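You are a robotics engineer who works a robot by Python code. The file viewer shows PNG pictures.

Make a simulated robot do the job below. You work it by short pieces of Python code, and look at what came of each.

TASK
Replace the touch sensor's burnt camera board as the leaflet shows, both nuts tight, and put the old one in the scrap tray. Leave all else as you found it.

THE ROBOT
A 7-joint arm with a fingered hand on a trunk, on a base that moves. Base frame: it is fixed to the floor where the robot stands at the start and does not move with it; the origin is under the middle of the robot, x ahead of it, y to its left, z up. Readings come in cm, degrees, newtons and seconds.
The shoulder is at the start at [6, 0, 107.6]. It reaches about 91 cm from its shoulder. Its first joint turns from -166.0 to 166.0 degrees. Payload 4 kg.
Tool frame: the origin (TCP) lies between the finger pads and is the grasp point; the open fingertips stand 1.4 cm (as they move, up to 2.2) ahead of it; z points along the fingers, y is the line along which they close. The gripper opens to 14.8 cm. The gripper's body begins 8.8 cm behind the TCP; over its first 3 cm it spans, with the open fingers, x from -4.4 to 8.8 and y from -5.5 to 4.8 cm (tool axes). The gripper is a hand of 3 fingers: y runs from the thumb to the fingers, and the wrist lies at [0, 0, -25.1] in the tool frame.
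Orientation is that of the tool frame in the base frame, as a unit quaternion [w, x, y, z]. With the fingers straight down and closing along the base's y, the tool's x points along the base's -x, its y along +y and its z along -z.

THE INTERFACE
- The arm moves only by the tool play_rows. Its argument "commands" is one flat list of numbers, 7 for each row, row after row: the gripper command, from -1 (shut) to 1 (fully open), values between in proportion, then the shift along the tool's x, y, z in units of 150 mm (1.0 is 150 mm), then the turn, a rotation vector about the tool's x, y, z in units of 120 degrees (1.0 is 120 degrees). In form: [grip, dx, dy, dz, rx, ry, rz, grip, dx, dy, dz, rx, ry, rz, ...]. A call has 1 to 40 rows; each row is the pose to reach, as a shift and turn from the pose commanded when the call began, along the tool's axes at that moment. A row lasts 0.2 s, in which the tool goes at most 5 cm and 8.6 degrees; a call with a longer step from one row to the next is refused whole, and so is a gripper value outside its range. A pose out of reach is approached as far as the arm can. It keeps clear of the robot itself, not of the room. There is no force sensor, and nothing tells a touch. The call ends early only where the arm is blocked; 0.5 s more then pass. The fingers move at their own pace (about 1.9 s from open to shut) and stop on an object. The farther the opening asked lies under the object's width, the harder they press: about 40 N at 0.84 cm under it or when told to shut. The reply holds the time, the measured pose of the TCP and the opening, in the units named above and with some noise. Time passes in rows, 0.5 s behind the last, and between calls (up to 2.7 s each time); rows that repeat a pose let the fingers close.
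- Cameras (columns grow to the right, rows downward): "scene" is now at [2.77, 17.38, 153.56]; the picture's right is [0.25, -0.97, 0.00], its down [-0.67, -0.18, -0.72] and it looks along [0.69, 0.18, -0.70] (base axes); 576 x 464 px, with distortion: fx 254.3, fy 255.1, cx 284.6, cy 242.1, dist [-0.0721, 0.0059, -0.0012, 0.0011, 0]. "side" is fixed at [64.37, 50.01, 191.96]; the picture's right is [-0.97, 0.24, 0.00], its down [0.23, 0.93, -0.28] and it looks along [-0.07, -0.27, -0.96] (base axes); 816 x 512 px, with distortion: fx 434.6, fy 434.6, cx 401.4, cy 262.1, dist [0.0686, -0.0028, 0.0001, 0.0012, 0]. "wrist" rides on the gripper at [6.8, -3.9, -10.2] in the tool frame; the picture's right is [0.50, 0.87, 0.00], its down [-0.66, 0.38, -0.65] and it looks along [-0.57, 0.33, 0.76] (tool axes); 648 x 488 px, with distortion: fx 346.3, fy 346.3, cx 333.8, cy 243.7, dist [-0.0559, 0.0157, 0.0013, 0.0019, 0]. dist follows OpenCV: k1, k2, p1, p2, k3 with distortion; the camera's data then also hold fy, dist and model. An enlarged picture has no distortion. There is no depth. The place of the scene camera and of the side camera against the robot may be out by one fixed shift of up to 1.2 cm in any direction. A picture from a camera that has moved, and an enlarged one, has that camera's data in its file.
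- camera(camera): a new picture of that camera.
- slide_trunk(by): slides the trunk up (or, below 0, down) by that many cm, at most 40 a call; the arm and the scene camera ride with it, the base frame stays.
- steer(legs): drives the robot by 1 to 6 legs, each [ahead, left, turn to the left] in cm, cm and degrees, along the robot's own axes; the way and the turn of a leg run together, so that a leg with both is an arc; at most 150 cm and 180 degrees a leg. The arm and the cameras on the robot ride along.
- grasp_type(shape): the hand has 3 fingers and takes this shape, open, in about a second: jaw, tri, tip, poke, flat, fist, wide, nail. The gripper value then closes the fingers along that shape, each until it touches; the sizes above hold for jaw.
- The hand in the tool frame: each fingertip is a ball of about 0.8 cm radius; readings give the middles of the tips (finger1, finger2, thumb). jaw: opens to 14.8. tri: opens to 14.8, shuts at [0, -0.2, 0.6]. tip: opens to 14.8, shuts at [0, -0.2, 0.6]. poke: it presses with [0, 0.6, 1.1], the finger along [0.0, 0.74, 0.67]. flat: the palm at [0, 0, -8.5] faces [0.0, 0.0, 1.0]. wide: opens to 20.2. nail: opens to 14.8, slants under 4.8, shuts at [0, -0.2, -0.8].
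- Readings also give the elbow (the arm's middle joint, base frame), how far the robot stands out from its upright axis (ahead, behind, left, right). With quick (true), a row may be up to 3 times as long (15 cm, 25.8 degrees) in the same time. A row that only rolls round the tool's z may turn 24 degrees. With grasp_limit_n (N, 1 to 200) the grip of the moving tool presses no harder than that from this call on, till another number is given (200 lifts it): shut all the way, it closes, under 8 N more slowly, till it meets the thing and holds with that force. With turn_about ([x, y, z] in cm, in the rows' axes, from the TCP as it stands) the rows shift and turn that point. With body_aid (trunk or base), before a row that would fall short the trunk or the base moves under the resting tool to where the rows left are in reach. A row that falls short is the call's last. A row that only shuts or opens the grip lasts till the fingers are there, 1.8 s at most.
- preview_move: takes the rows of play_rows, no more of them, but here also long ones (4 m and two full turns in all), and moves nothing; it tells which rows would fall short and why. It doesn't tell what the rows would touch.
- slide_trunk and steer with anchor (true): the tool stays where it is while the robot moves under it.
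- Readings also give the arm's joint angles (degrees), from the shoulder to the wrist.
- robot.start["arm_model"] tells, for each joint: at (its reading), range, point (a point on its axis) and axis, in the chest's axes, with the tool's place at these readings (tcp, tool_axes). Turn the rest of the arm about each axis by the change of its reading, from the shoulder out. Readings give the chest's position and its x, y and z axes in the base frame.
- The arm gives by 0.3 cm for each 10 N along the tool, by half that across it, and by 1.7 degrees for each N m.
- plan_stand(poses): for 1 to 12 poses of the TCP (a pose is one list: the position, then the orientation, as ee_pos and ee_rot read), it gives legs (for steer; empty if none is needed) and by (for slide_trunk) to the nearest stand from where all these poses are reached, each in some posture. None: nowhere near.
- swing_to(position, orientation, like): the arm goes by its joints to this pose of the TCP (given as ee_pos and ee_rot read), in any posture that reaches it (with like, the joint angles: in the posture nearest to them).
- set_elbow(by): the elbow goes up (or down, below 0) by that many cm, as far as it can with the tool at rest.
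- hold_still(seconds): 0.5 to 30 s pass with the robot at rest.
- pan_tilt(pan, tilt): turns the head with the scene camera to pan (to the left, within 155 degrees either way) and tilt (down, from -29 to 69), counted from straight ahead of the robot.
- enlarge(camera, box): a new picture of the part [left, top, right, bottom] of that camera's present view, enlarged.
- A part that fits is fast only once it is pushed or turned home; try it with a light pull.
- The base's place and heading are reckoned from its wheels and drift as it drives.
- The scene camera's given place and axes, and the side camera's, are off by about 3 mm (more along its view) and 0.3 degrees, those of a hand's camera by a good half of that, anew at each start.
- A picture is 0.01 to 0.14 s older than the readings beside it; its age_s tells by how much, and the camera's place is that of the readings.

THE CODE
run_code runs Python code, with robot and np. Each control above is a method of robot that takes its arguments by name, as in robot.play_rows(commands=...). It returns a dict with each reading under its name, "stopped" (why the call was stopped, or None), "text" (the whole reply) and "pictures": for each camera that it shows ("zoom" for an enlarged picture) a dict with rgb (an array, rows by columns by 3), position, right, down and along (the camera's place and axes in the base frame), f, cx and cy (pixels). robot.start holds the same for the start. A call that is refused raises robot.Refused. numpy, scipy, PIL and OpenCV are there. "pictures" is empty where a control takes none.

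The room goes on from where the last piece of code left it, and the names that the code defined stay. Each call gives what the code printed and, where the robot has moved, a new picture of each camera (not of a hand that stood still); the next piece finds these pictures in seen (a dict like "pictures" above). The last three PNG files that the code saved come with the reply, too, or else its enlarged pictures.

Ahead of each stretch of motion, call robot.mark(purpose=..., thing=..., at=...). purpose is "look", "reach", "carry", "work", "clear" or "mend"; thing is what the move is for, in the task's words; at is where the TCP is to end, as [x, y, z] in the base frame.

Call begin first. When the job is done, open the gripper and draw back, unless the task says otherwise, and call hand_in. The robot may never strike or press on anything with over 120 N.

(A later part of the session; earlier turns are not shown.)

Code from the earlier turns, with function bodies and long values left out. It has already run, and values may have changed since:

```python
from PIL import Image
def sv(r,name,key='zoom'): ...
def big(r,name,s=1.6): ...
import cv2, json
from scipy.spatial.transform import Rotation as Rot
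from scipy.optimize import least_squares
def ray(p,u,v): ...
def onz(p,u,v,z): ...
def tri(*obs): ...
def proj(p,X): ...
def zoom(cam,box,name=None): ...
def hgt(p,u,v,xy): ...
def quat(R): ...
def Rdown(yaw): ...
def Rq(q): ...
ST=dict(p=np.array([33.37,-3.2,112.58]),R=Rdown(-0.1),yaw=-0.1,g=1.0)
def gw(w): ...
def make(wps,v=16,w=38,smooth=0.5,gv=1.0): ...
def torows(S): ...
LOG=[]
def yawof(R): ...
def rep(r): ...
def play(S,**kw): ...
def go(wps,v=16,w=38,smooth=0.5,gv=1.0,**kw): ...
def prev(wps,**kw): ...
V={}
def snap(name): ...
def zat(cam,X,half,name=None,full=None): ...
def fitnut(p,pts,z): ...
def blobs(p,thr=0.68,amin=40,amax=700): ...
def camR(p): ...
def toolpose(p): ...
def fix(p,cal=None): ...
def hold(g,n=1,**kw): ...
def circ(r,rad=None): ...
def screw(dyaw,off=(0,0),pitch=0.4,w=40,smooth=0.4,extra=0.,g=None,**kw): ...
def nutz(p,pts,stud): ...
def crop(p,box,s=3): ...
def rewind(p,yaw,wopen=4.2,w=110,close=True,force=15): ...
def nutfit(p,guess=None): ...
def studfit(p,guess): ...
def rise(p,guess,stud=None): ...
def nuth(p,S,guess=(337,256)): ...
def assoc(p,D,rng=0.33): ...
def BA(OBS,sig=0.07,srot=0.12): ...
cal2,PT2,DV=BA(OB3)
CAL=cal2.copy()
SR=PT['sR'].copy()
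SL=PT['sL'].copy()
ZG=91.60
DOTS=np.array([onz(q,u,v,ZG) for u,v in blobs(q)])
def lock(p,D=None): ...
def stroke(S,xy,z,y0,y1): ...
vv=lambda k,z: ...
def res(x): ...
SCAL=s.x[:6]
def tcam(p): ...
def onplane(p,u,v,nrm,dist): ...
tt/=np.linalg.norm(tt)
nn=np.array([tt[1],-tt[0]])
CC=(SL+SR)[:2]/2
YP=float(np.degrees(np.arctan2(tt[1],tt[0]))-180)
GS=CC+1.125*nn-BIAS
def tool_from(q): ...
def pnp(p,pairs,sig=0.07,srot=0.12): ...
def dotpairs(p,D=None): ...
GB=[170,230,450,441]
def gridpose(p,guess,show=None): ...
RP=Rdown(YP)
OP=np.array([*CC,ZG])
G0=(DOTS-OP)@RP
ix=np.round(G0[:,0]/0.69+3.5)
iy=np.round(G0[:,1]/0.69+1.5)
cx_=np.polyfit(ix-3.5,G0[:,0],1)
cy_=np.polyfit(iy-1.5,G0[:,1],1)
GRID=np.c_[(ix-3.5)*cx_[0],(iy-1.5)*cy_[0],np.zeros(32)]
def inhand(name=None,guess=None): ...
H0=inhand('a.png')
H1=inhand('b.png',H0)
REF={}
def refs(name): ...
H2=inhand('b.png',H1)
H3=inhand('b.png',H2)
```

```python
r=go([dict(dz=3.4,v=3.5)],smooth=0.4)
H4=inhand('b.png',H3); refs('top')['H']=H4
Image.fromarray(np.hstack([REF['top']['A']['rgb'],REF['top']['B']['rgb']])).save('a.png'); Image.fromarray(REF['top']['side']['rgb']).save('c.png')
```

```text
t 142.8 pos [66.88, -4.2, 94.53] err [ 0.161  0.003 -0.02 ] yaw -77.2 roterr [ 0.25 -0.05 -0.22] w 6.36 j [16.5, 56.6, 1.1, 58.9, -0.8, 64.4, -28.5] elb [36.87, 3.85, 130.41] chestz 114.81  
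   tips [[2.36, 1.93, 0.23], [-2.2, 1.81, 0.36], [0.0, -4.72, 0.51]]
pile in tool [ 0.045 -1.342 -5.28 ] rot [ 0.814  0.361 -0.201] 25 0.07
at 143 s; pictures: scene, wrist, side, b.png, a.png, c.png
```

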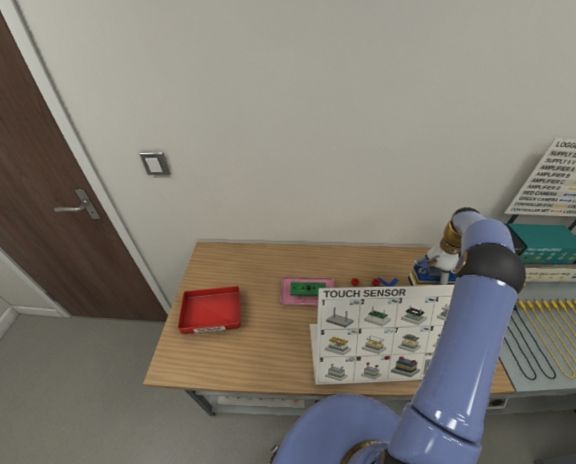

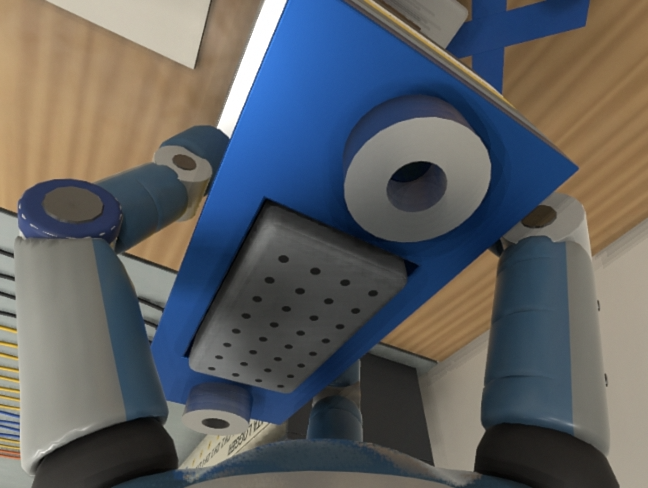

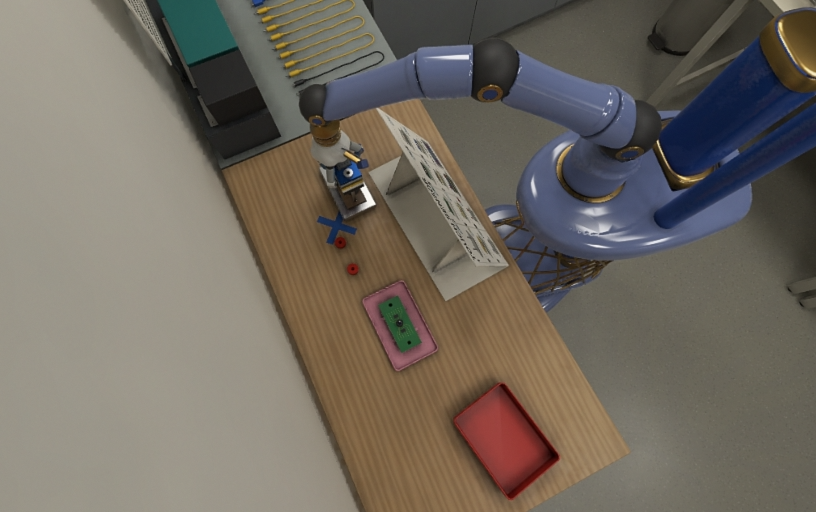

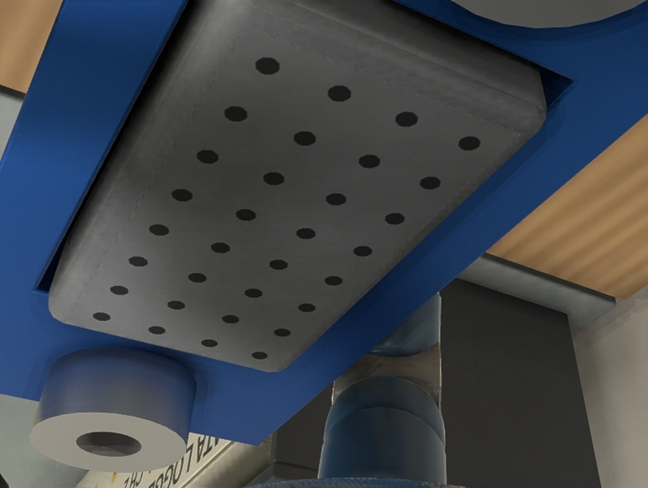

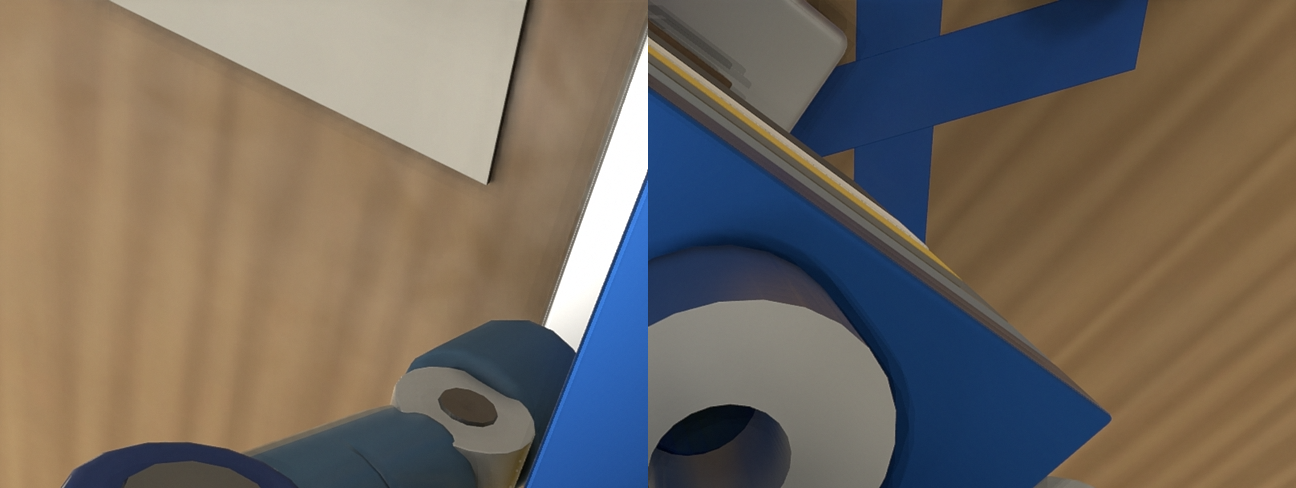

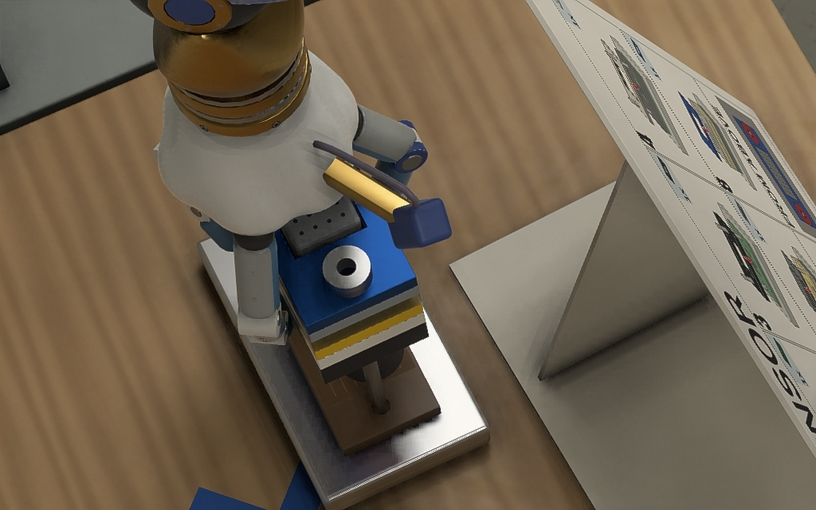

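```python
P0=ST['p'][:2].copy(); PK=P0+19*tt+0.3*nn
r=go([dict(p=[*P0,97.2],v=3.5),dict(p=[*PK,97.2],v=9),dict(p=[*PK,86],v=8),dict(p=[*PK,84.2],v=3.5)],smooth=0.7)
H5=inhand('b.png',H4); zat('side',[*PK,85],68,'c.png')
```

```text
t 148.8 pos [62.87, 14.53, 84.18] err [ 0.071  0.14  -0.02 ] yaw -77.2 roterr [ 0.16  0.02 -0.31] w 6.37 j [-1.1, 56.0, 1.5, 81.4, -1.5, 42.7, -9.7] elb [38.19, 13.43, 130.72] chestz 114.81  
   tips [[2.19, 1.87, 0.33], [-2.07, 1.89, 0.36], [0.0, -4.72, 0.51]]
pile in tool [ 0.129 -1.401 -5.303] rot [ 0.44  -0.473 -0.149] 27 0.07
at 149 s; pictures: scene, wrist, side, b.png, c.png
```

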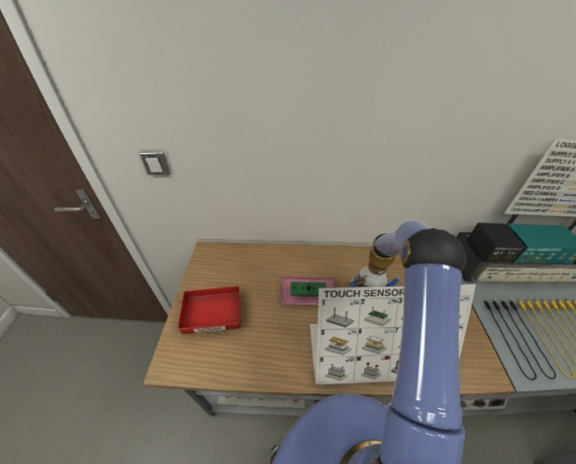

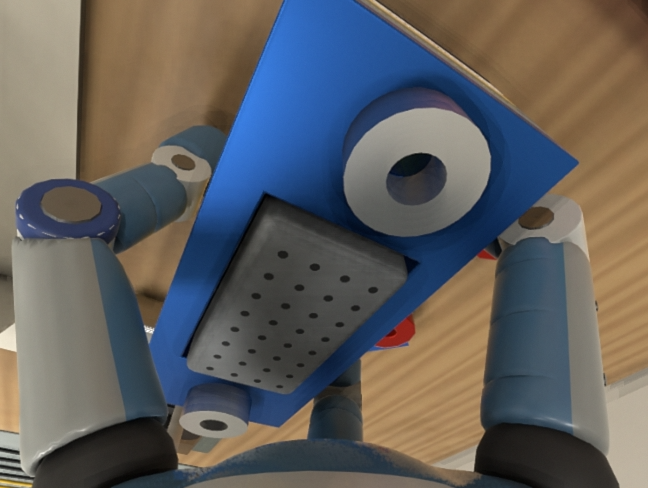

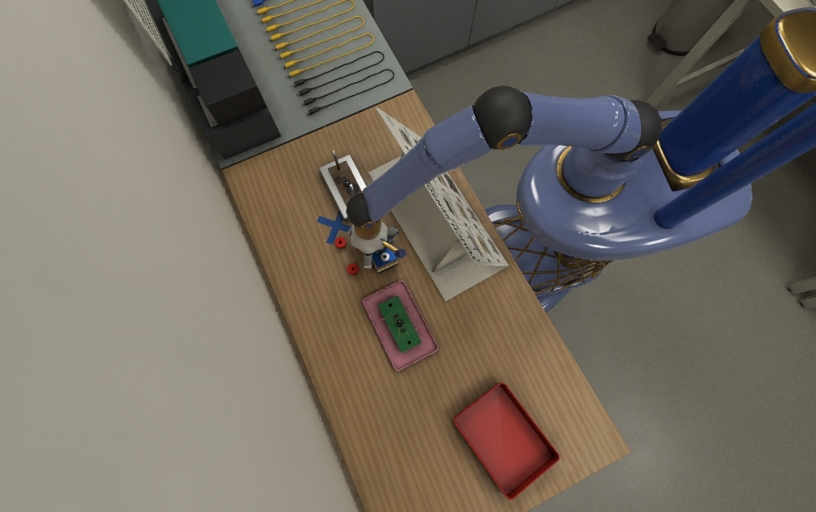

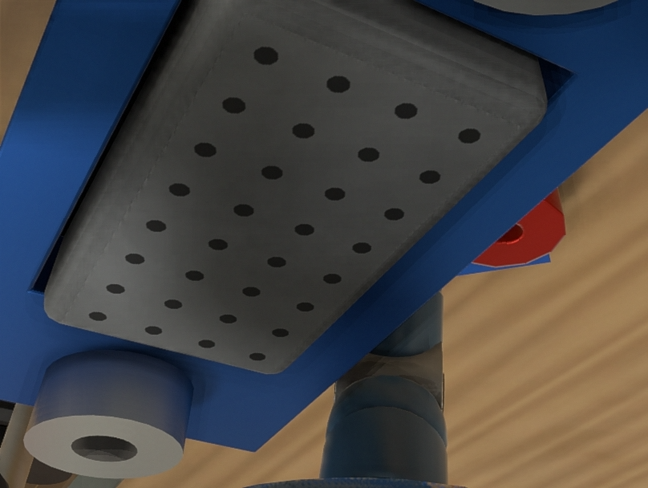

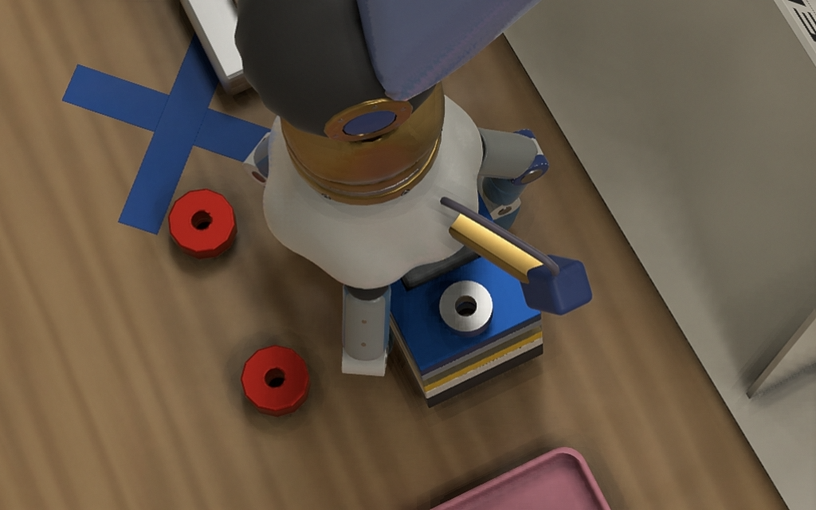

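```python
r=go([dict(p=[*PK,83.58],T=0.6)],smooth=0.2)
H6=inhand(None,H5)
robot.mark(purpose='clear',thing='pile of plates',at=[*map(float,PK),97.0])
r=play([np.r_[ST['p'],YP,gw(w_)] for w_ in (5.0,5.8,6.6,7.4,8.2,9.4,10.8)])
H7=inhand('b.png',H6); zat('side',[*PK,85],68,'c.png')
```

```text
t 149.8 pos [62.93, 14.12, 83.73] err [ 0.131 -0.27   0.15 ] yaw -77.2 roterr [ 0.16  0.02 -0.31] w 6.37 j [-0.8, 56.7, 1.5, 81.1, -1.6, 42.3, -9.9] elb [38.73, 13.26, 130.2] chestz 114.81  
   tips [[2.19, 1.87, 0.33], [-2.07, 1.89, 0.36], [0.0, -4.72, 0.51]]
pile in tool [ 0.129 -1.401 -5.303] rot [ 0.44  -0.473 -0.149] 28 0.21
t 153.4 pos [62.8, 14.0, 83.69] err [ 0.001 -0.39   0.11 ] yaw -77.2 roterr [ 0.14  0.18 -0.31] w 10.5 j [-0.8, 56.8, 1.5, 81.1, -1.6, 42.4, -9.9] elb [38.56, 13.13, 130.38] chestz 114.81  
   tips [[5.32, 3.07, 0.54], [-5.32, 3.12, 0.6], [-0.02, -6.22, 0.52]]
pile in tool [-0.62  -1.514 -4.909] rot [-0.139 -0.149  0.002] 27 0.06
at 153 s; pictures: scene, wrist, side, b.png, c.png
```

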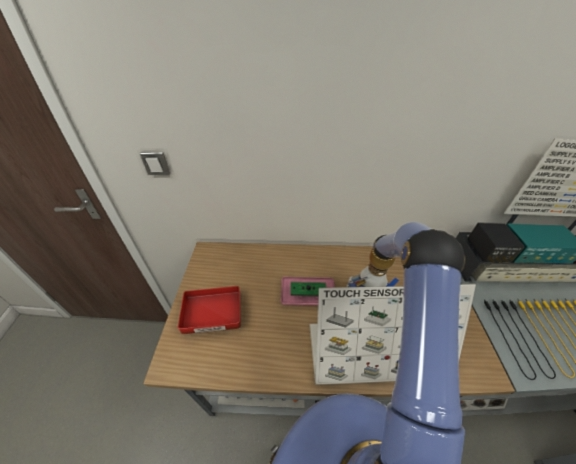

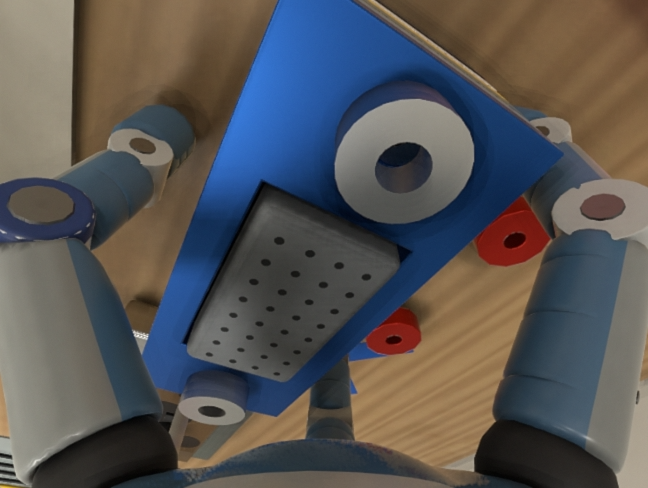

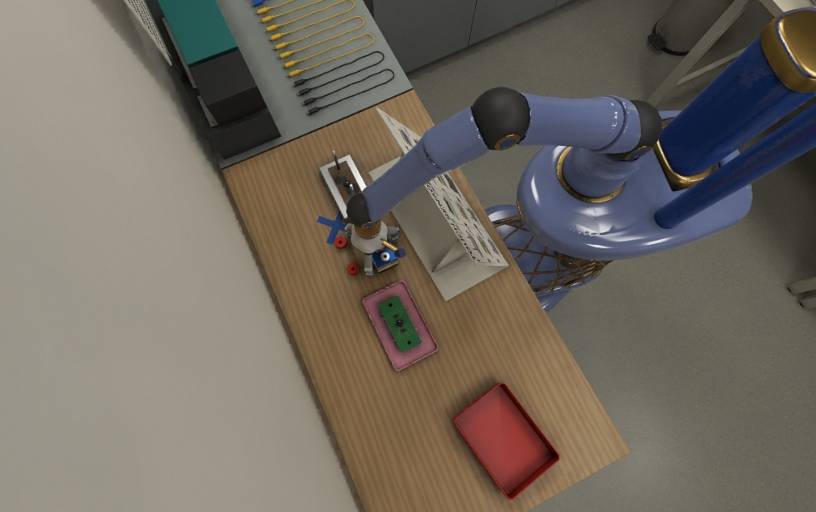

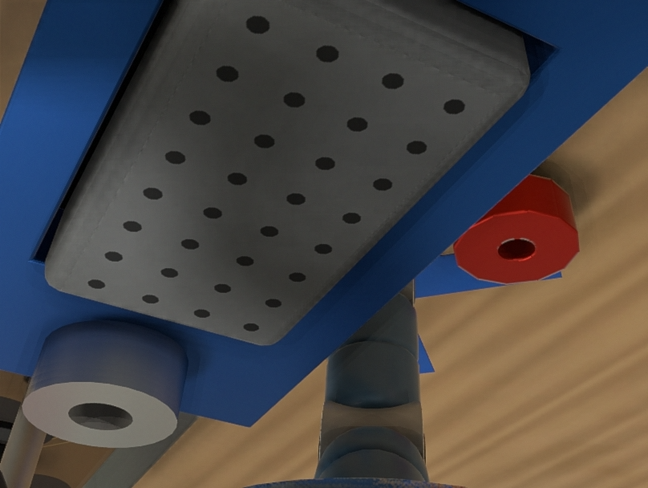

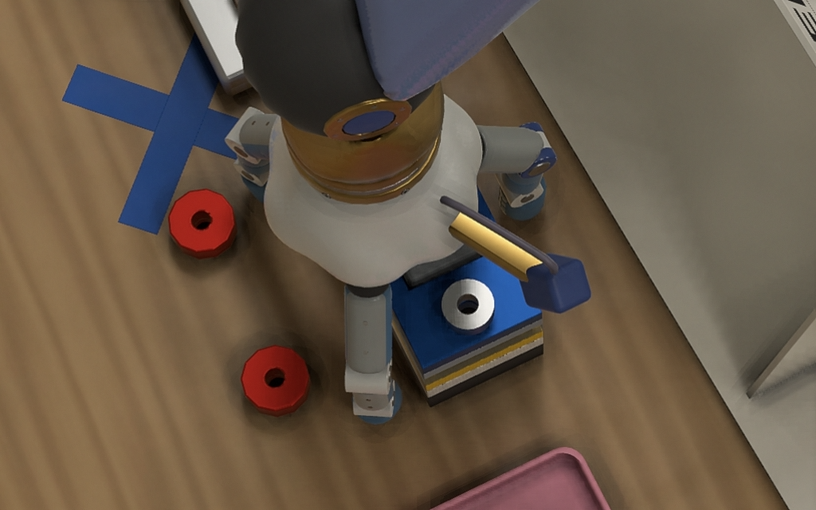

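```python
H7=inhand(None,(np.eye(3),np.array([0.08,-1.5,-4.9]))); PARK=dict(st=dict(ST),H=H7)
robot.mark(purpose='reach',thing='burnt camera board',at=[*map(float,GS),85.4])
r=go([dict(p=[*(PK-0.2*nn-0.1*tt),91.5],v=9),dict(p=[*(PK-2*tt),96.5],g=gw(9.6)),dict(p=[*GS,96.8]),dict(p=[*GS,92],v=8)])
p=snap('v15'); V['v15']['zL']=zat('wrist',[*SL[:2],84.7],90,'a.png'); V['v15']['zR']=zat('wrist',[*SR[:2],85.5],70,'b.png'); V['v15']['sL']=zat('wrist',SL,70); V['v15']['sR']=zat('wrist',SR,54)
V['v15']['side']=zat('side',[*(CC+19*tt),85],68,'c.png')
```

```text
pile in tool [ 0.08 -1.5  -4.9 ] rot [0. 0. 0.] 31 0.93
t 157.3 pos [66.8, -4.33, 91.84] err [ 0.13  -0.116 -0.16 ] yaw -77.2 roterr [ 0.14  0.18 -0.31] w 9.65 j [16.8, 58.8, 1.3, 59.6, -1.2, 61.8, -28.2] elb [37.48, 3.51, 129.07] chestz 114.81  
   tips [[4.85, 2.81, 0.66], [-4.88, 2.87, 0.59], [0.03, -5.58, 0.64]]
at 157 s; pictures: scene, wrist, side, a.png, b.png, c.png
```

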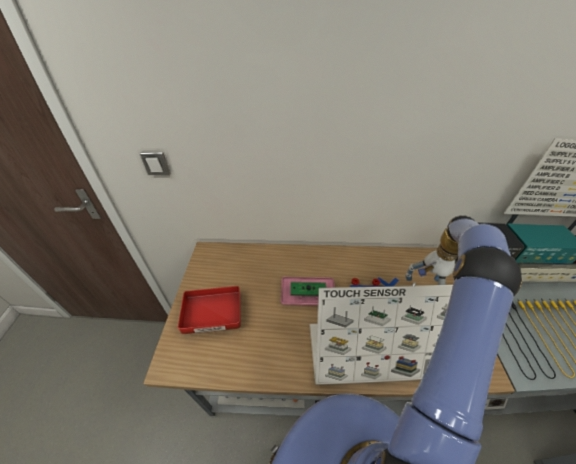

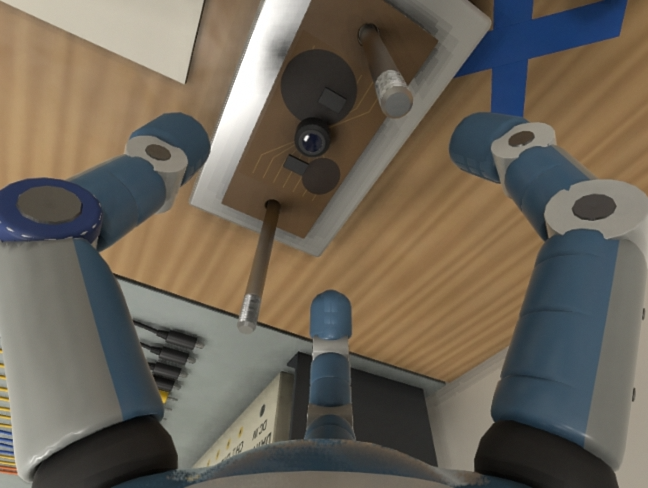

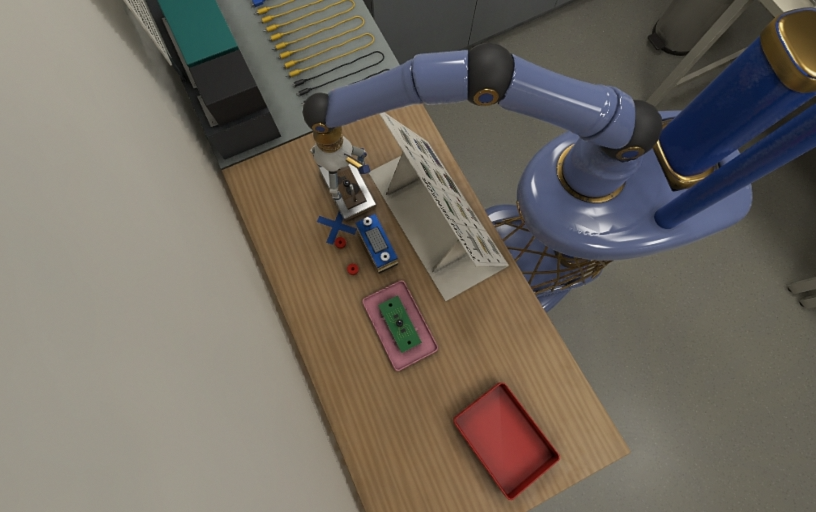

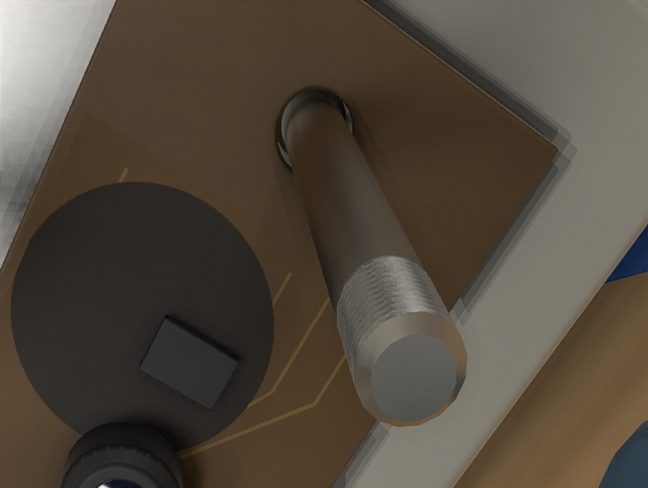

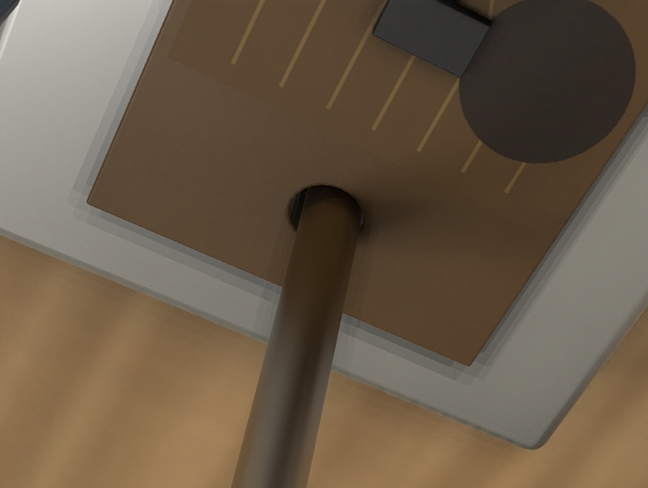

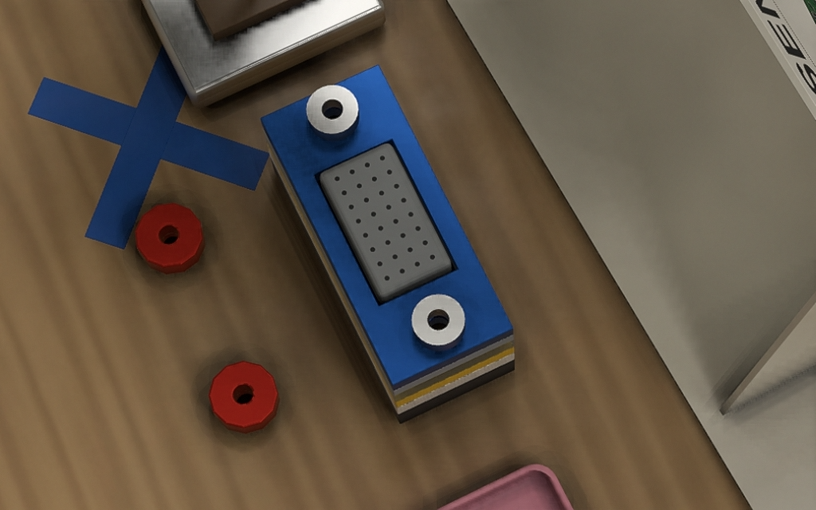

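```python
e=V['v15']; Image.fromarray(e['sR']['rgb']).save('a.png'); Image.fromarray(e['sL']['rgb']).save('b.png')
e['zM']=zoom('wrist',[150,0,500,264],'c.png'); refs('old92')
```

```text
at 157 s; pictures: a.png, b.png, c.png
```

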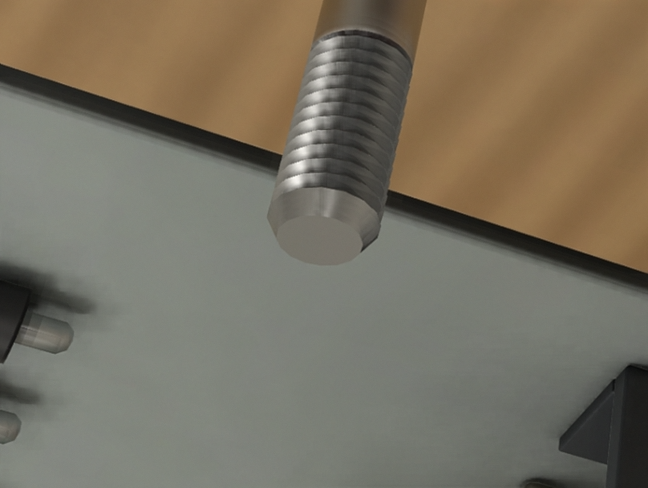

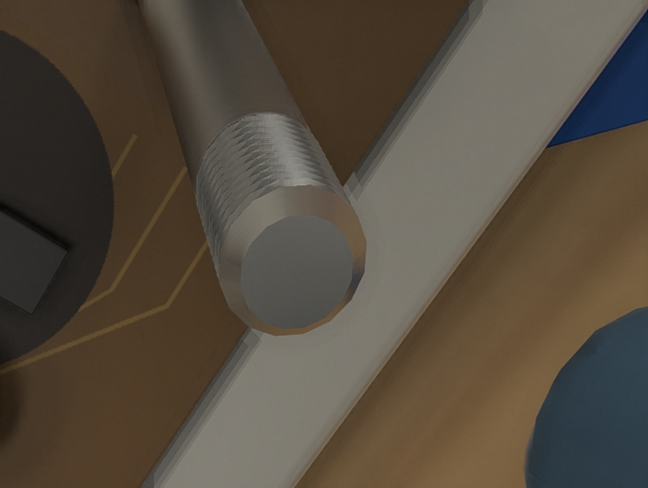

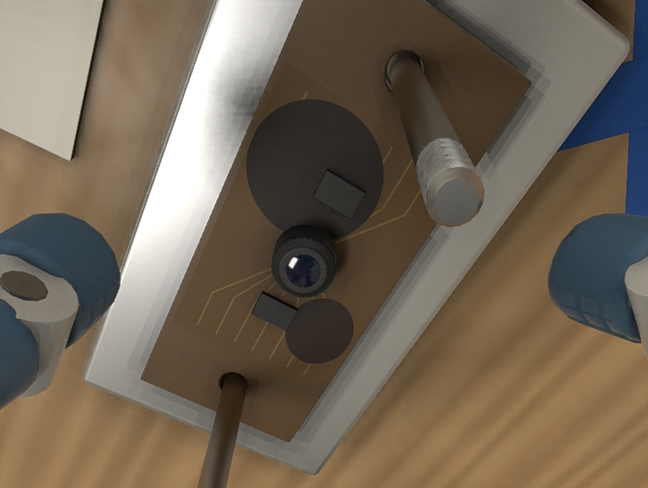

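```python
def W(a_,b_,z): return np.r_[CC+a_*tt+b_*nn,z]
HL=np.linalg.norm(SL-SR)/2
def res(x):
    dv=x[:6]; zb_,L,Wd=x[6:9]; out=[dv[:3]/0.1,dv[3:]/0.15]
    for pp,X,uv,s in [(e['sL'],SL,(297,272),1.5),(e['sR'],SR,(318,240.5),1.5),(e['zL'],W(HL,0,zb_),(316,130),2),(e['zR'],W(-HL,0,zb_),(326,213),2),
        (e['zL'],W(L,Wd,zb_),(556,153),1.5),(e['zR'],W(-L,-Wd,zb_),(87,203),1.5),(e['zR'],W(-L,Wd,zb_),(472,365),1.5)]:
        out.append((proj(fix(pp,CAL+dv),X)[0]-uv)/s)
    return np.concatenate(out)
o=least_squares(res,np.r_[np.zeros(6)+1e-3,84.7,6.65,2.78]); print(o.x,np.sqrt(np.mean(o.fun**2)),np.sqrt(np.diag(np.linalg.inv(o.jac.T@o.jac))))
DV['v15']=o.x[:6]; t,R=tool_from(fix(e['zL'],CAL+o.x[:6])); print('tool',t,t-ST['p'],Rot.from_matrix(R@Rdown(YP).T).as_rotvec(degrees=True))
qq=fix(e['zL'],CAL+o.x[:6]); print('hole dia',np.linalg.norm(onz(qq,277,135,o.x[6])-onz(qq,355,125,o.x[6])))
qq=fix(e['zM'],CAL+o.x[:6]); print('lens top',hgt(qq,302,266,CC))
# heights from two views of the foot corner, the cross and the base corner
qt=fix(REF['old92']['A'],CAL+o.x[:6]); Image.fromarray(np.hstack([REF['old92']['A']['rgb'],REF['old92']['B']['rgb']])).save('a.png')
sq=fix(e['side'],SCAL); print('parked blue corners at 88.05',[onz(sq,*q_,88.05) for q_ in [(379,66),(261,119),(392,389),(514,331)]]); print('black bottom corner',hgt(sq,401,423,onz(sq,392,389,88.05)[:2]))
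```

```text
[-0.079  0.032 -0.017 -0.221  0.103  0.054 84.823  6.57   2.806] 0.7585687633808283 [0.016 0.023 0.019 0.1   0.061 0.063 0.048 0.022 0.015]
tool [66.726 -4.357 91.827] [ 0.056 -0.142 -0.173] [ 0.126 -0.065 -0.367]
hole dia 0.9825261848445913
lens top [65.592 -4.532 85.624]
parked blue corners at 88.05 [array([60.203,  6.883, 88.05 ]), array([65.588,  8.045, 88.05 ]), array([62.85 , 20.907, 88.05 ]), array([57.397, 19.685, 88.05 ])]
black bottom corner [62.754 20.911 82.391]
at 157 s; pictures: a.png
```

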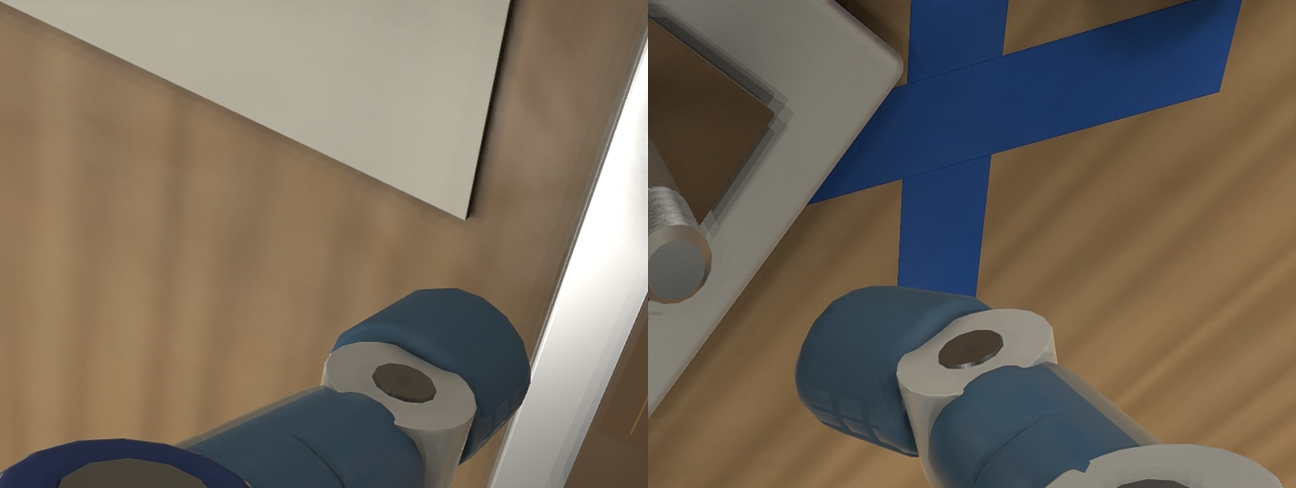

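```python
GO=GS+np.array([0.0,0.1])
r=go([dict(p=[*GO,86.6],v=8),dict(p=[*GO,85.5],v=2.5)],smooth=0.4)
p=snap('v16'); e=V['v16']
e['zM']=zoom('wrist',[120,0,560,331],'a.png'); e['sL']=zat('wrist',SL,80,'b.png'); zoom('side',[280,140,416,225],'c.png')
```

```text
t 159.1 pos [66.76, -4.31, 85.63] err [ 0.09  -0.196  0.13 ] yaw -77.2 roterr [ 0.09 -0.07 -0.31] w 9.64 j [16.5, 64.8, 1.2, 59.4, -1.3, 55.9, -28.0] elb [38.96, 3.44, 125.9] chestz 114.85  
   tips [[4.73, 2.79, 0.56], [-4.88, 2.87, 0.59], [0.03, -5.58, 0.64]]
at 159 s; pictures: scene, wrist, side, a.png, b.png, c.png
```

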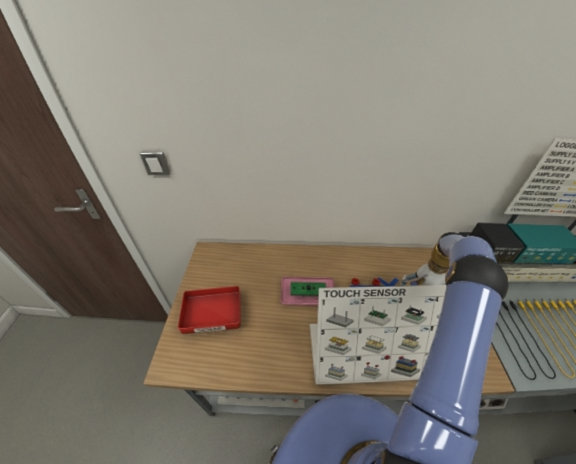

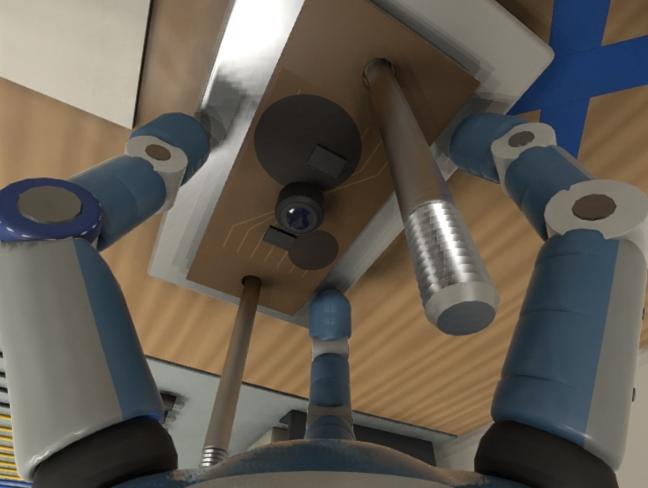

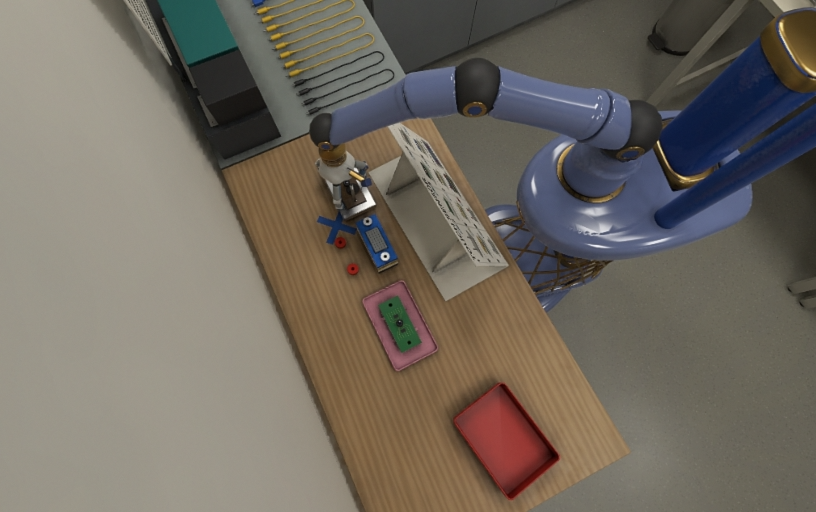

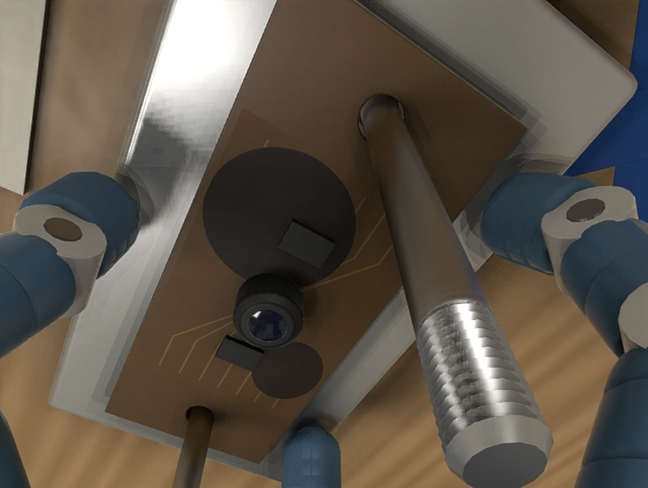

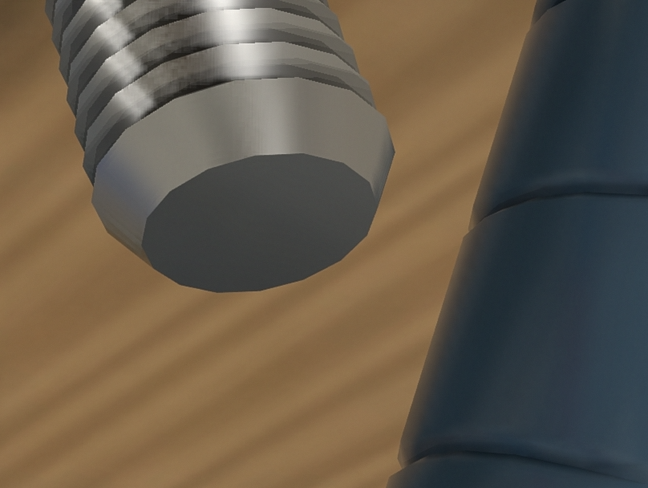

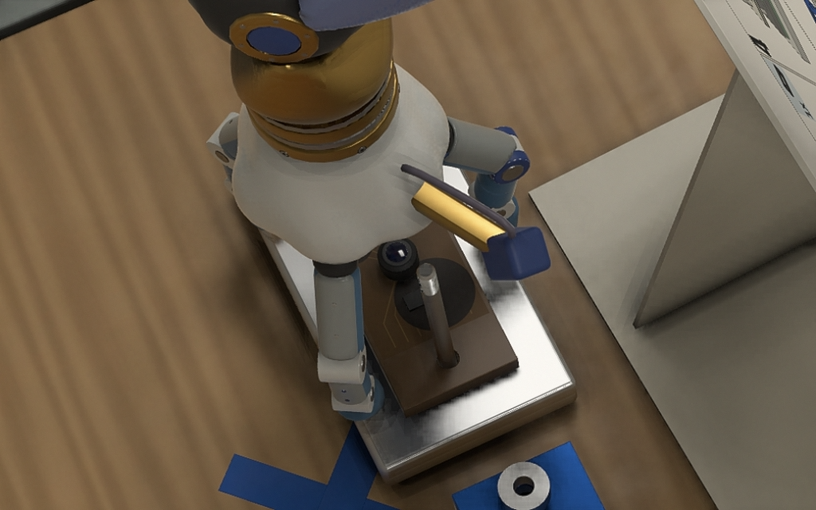

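```python
ZB=84.82; BL,BW=6.57,2.8
prs=[(e['sL'],SL,np.array((258,223)),3)]+[(e['zM'],X,np.array(uv),1.5) for X,uv in [(W(HL,0,ZB),(381,118)),(W(-HL,0,ZB),(199,418)),(W(BL,BW,ZB),(526,129)),(W(-BL,-BW,ZB),(106,411)),(W(-BL,BW,ZB),(259,463))]]
x,er=pnp(None,prs,0.12,0.15); t,R=tool_from(fix(e['zM'],CAL+x)); print(x,er,'tool',t,t-ST['p'],Rot.from_matrix(R@Rdown(YP).T).as_rotvec(degrees=True))
def shift(A,B,box):
    a_=cv2.cvtColor(A,cv2.COLOR_RGB2GRAY).astype(np.float32); b_=cv2.cvtColor(B,cv2.COLOR_RGB2GRAY).astype(np.float32)
    l,t_,r_,bt=box; T=a_[t_:bt,l:r_]; m=cv2.matchTemplate(b_[t_-10:bt+10,l-10:r_+10],T,cv2.TM_CCOEFF_NORMED); _,mx,_,(i,j)=cv2.minMaxLoc(m)
    if 0<i<20 and 0<j<20:
        return round(i-10+0.5*(m[j,i-1]-m[j,i+1])/(m[j,i-1]-2*m[j,i]+m[j,i+1]),2),round(j-10+0.5*(m[j-1,i]-m[j+1,i])/(m[j-1,i]-2*m[j,i]+m[j+1,i]),2),round(mx,2)
    return i-10,j-10,mx
refs('old85')
print('thumb',shift(REF['old92']['A']['rgb'],REF['old85']['A']['rgb'],(350,345,460,420)),'f1',shift(REF['old92']['B']['rgb'],REF['old85']['B']['rgb'],(275,315,380,385)),'f2',shift(V['v15']['full']['rgb'],e['full']['rgb'],(314,325,347,365)))
```

```text
[-0.008  0.179  0.123  0.003  0.011  0.042] 0.7116940898975859 tool [66.846 -4.214 85.621] [ 0.176 -0.1    0.121] [ 0.091  0.043 -0.369]
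thumb (np.float32(0.01), np.float32(-0.01), 1.0) f1 (np.float32(0.12), np.float32(0.44), 0.98) f2 (np.float32(-0.21), np.float32(0.12), 0.97)
at 159 s; pictures: 232_zoom.png, 233_zoom.png, 234_zoom.png
```

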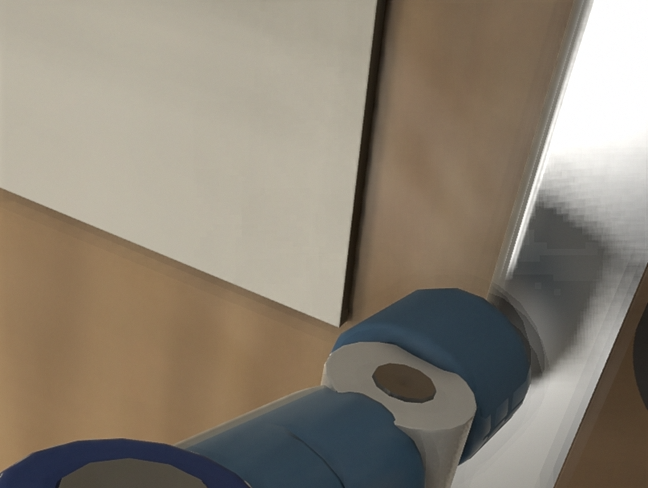

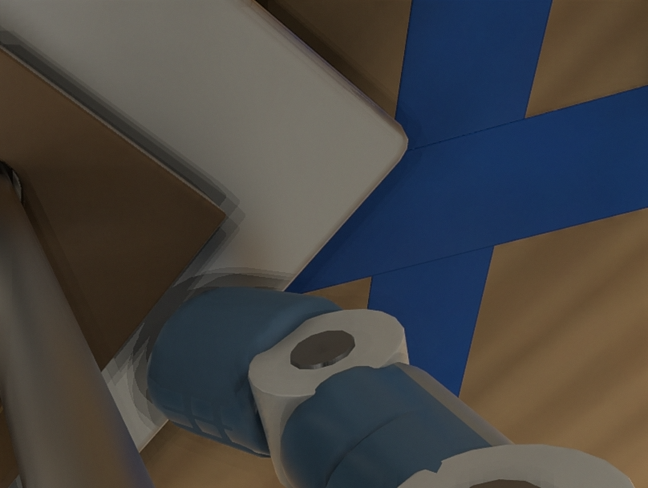

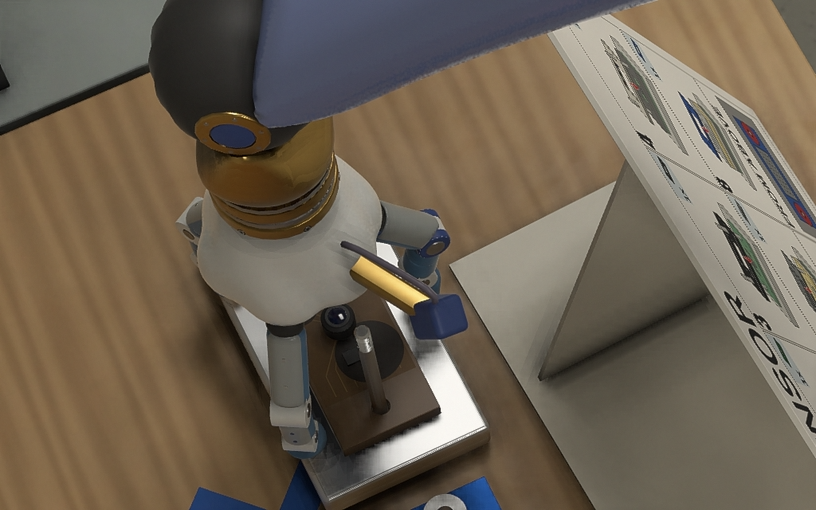

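```python
r=go([dict(p=[*(GO-0.06*nn),85.15],T=0.2)],smooth=0.2)
refs('old85b'); f=REF['old85b']
print('thumb',shift(REF['old92']['A']['rgb'],f['A']['rgb'],(350,345,460,420)),'f1',shift(REF['old92']['B']['rgb'],f['B']['rgb'],(275,315,380,385)),'f2',shift(V['v15']['full']['rgb'],f['full']['rgb'],(314,325,347,365)))
def track(pa,pb,pts,h=14,s=40):
    A=cv2.cvtColor(pa['rgb'],cv2.COLOR_RGB2GRAY).astype(np.float32); B=cv2.cvtColor(pb['rgb'],cv2.COLOR_RGB2GRAY).astype(np.float32); out=[]
    A=cv2.copyMakeBorder(A,80,80,80,80,cv2.BORDER_REPLICATE); B=cv2.copyMakeBorder(B,80,80,80,80,cv2.BORDER_REPLICATE)
    for u,v in pts:
        u0,v0=int(round(u))+80,int(round(v))+80
        m=cv2.matchTemplate(B[v0-h-s:v0+h+s+1,u0-h-s:u0+h+s+1],A[v0-h:v0+h+1,u0-h:u0+h+1],cv2.TM_CCOEFF_NORMED); _,mx,_,(i,j)=cv2.minMaxLoc(m); di=dj=0
        if 0<i<2*s and 0<j<2*s: di=0.5*(m[j,i-1]-m[j,i+1])/(m[j,i-1]-2*m[j,i]+m[j,i+1]); dj=0.5*(m[j-1,i]-m[j+1,i])/(m[j-1,i]-2*m[j,i]+m[j+1,i])
        out.append((u+i-s+di,v+j-s+dj,mx))
    return np.array(out)
zM=zoom('wrist',[120,0,560,331],'a.png'); sL=zoom('wrist',[400,250,560,370],'b.png')
T=track(e['zM'],zM,[(381,118),(199,418),(526,129),(106,411),(259,463),(505,465)],s=35); print(T)
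```

```text
t 159.7 pos [66.7, -4.34, 85.62] err [ 0.088 -0.212  0.47 ] yaw -77.2 roterr [ 0.22 -0.46 -0.31] w 9.64 j [16.8, 64.6, 1.4, 59.9, -1.2, 55.1, -28.2] elb [38.72, 3.14, 126.22] chestz 114.75  
   tips [[4.93, 2.79, 0.58], [-4.88, 2.87, 0.59], [-0.09, -5.61, 0.66]]
thumb (np.float32(-1.55), np.float32(-1.08), 0.99) f1 (np.float32(5.35), np.float32(-0.88), 0.99) f2 (np.float32(0.07), np.float32(1.14), 0.95)
[[382.305 117.81    0.946]
 [199.028 419.662   0.981]
 [527.777 129.136   0.994]
 [105.299 413.115   0.993]
 [259.357 463.978   0.991]
 [536.894 473.375   0.912]]
at 160 s; pictures: scene, wrist, side, a.png, b.png
```

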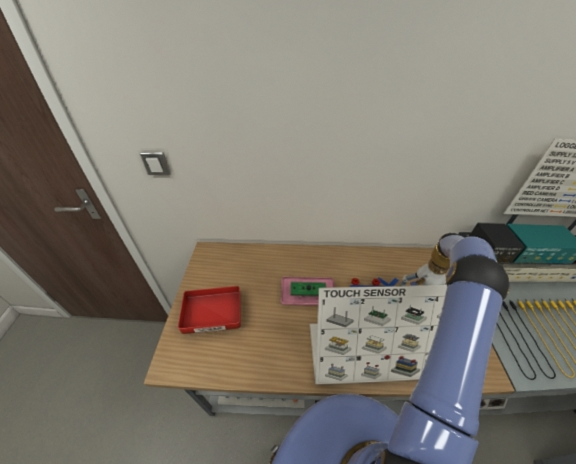

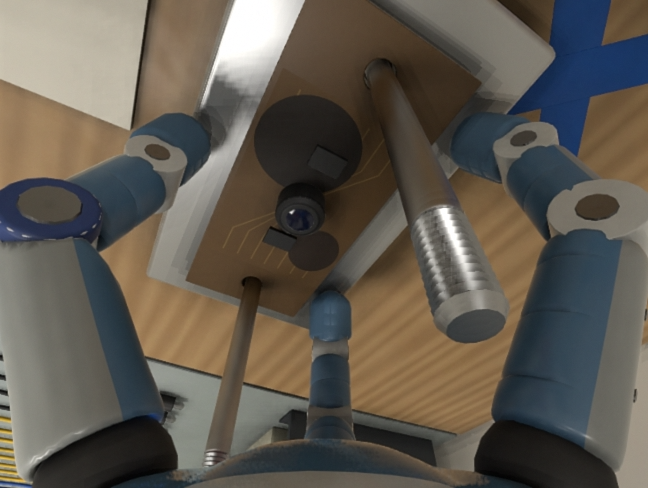

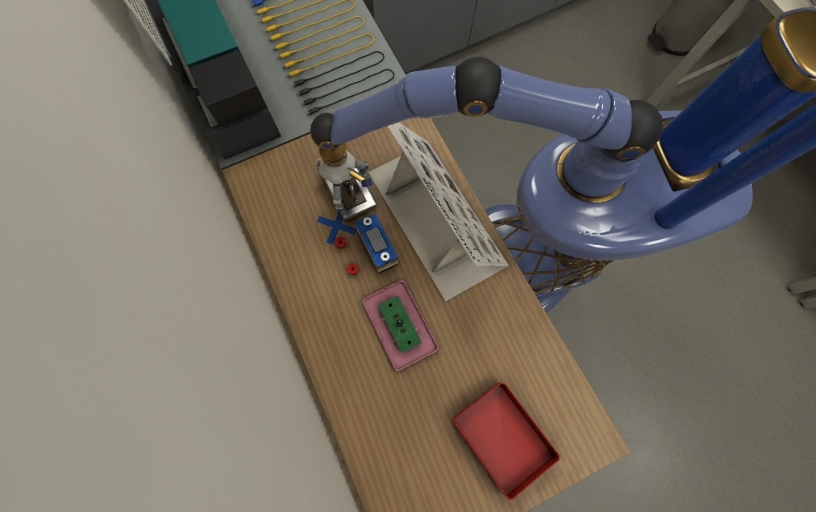

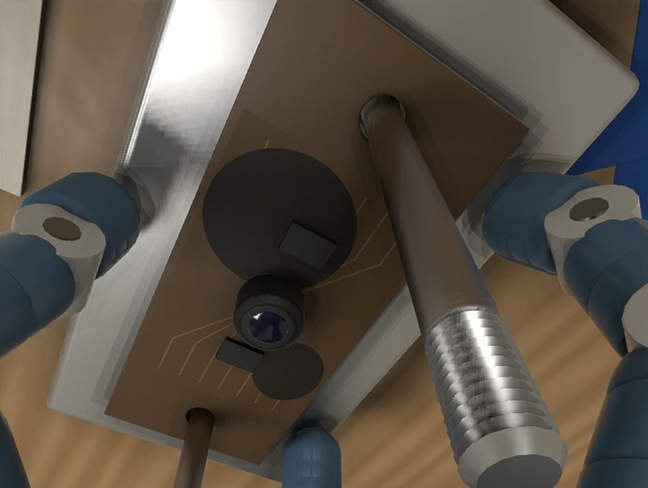

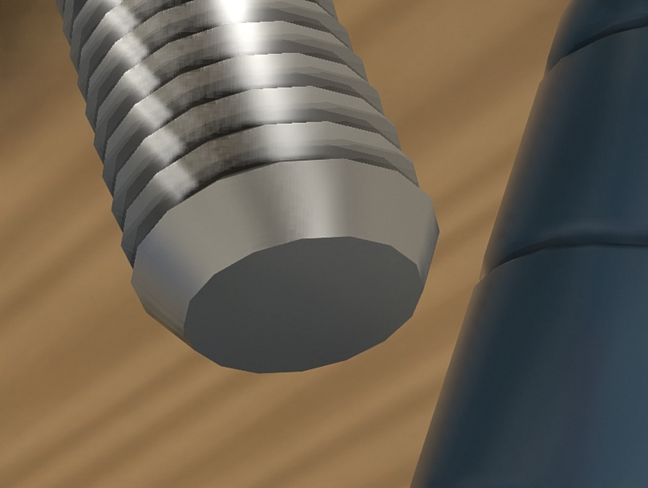

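```python
P1=ST['p'][:2].copy()
r=play([np.r_[P1,85.42,YP,gw(9.6)],np.r_[P1,85.42,YP,-1],np.r_[P1,85.42,YP,-1]],grasp_limit_n=6)
z1=zoom('wrist',[120,0,560,331],'a.png')
robot.mark(purpose='carry',thing='burnt camera board: off the studs and into the scrap tray',at=[44.5,65.0,85.0])
r=go([dict(p=[*P1,87.0],v=2.5)],smooth=0.3)
z2=zoom('wrist',[120,0,560,331],'b.png'); zoom('side',[280,140,416,225],'c.png')
```

```text
t 161.0 pos [66.71, -4.23, 85.63] err [ 0.098 -0.102  0.21 ] yaw -77.2 roterr [ 0.2  -0.3   0.01] w 7.76 j [16.6, 64.5, 1.4, 60.1, -1.4, 55.2, -28.4] elb [39.12, 3.46, 126.06] chestz 114.78  
   tips [[4.09, 2.41, 0.6], [-4.07, 2.4, 0.65], [-0.03, -4.57, 0.63]]
t 162.5 pos [66.52, -4.18, 87.05] err [-0.092 -0.052  0.05 ] yaw -77.2 roterr [0.  0.  0.1] w 4.95 j [16.6, 62.9, 1.3, 60.6, -1.4, 56.5, -28.3] elb [38.57, 3.62, 127.04] chestz 114.78  
   tips [[2.76, 1.56, 0.57], [-2.67, 1.62, 0.61], [0.02, -3.38, 0.61]]
at 163 s; pictures: scene, wrist, side, a.png, b.png, c.png
```

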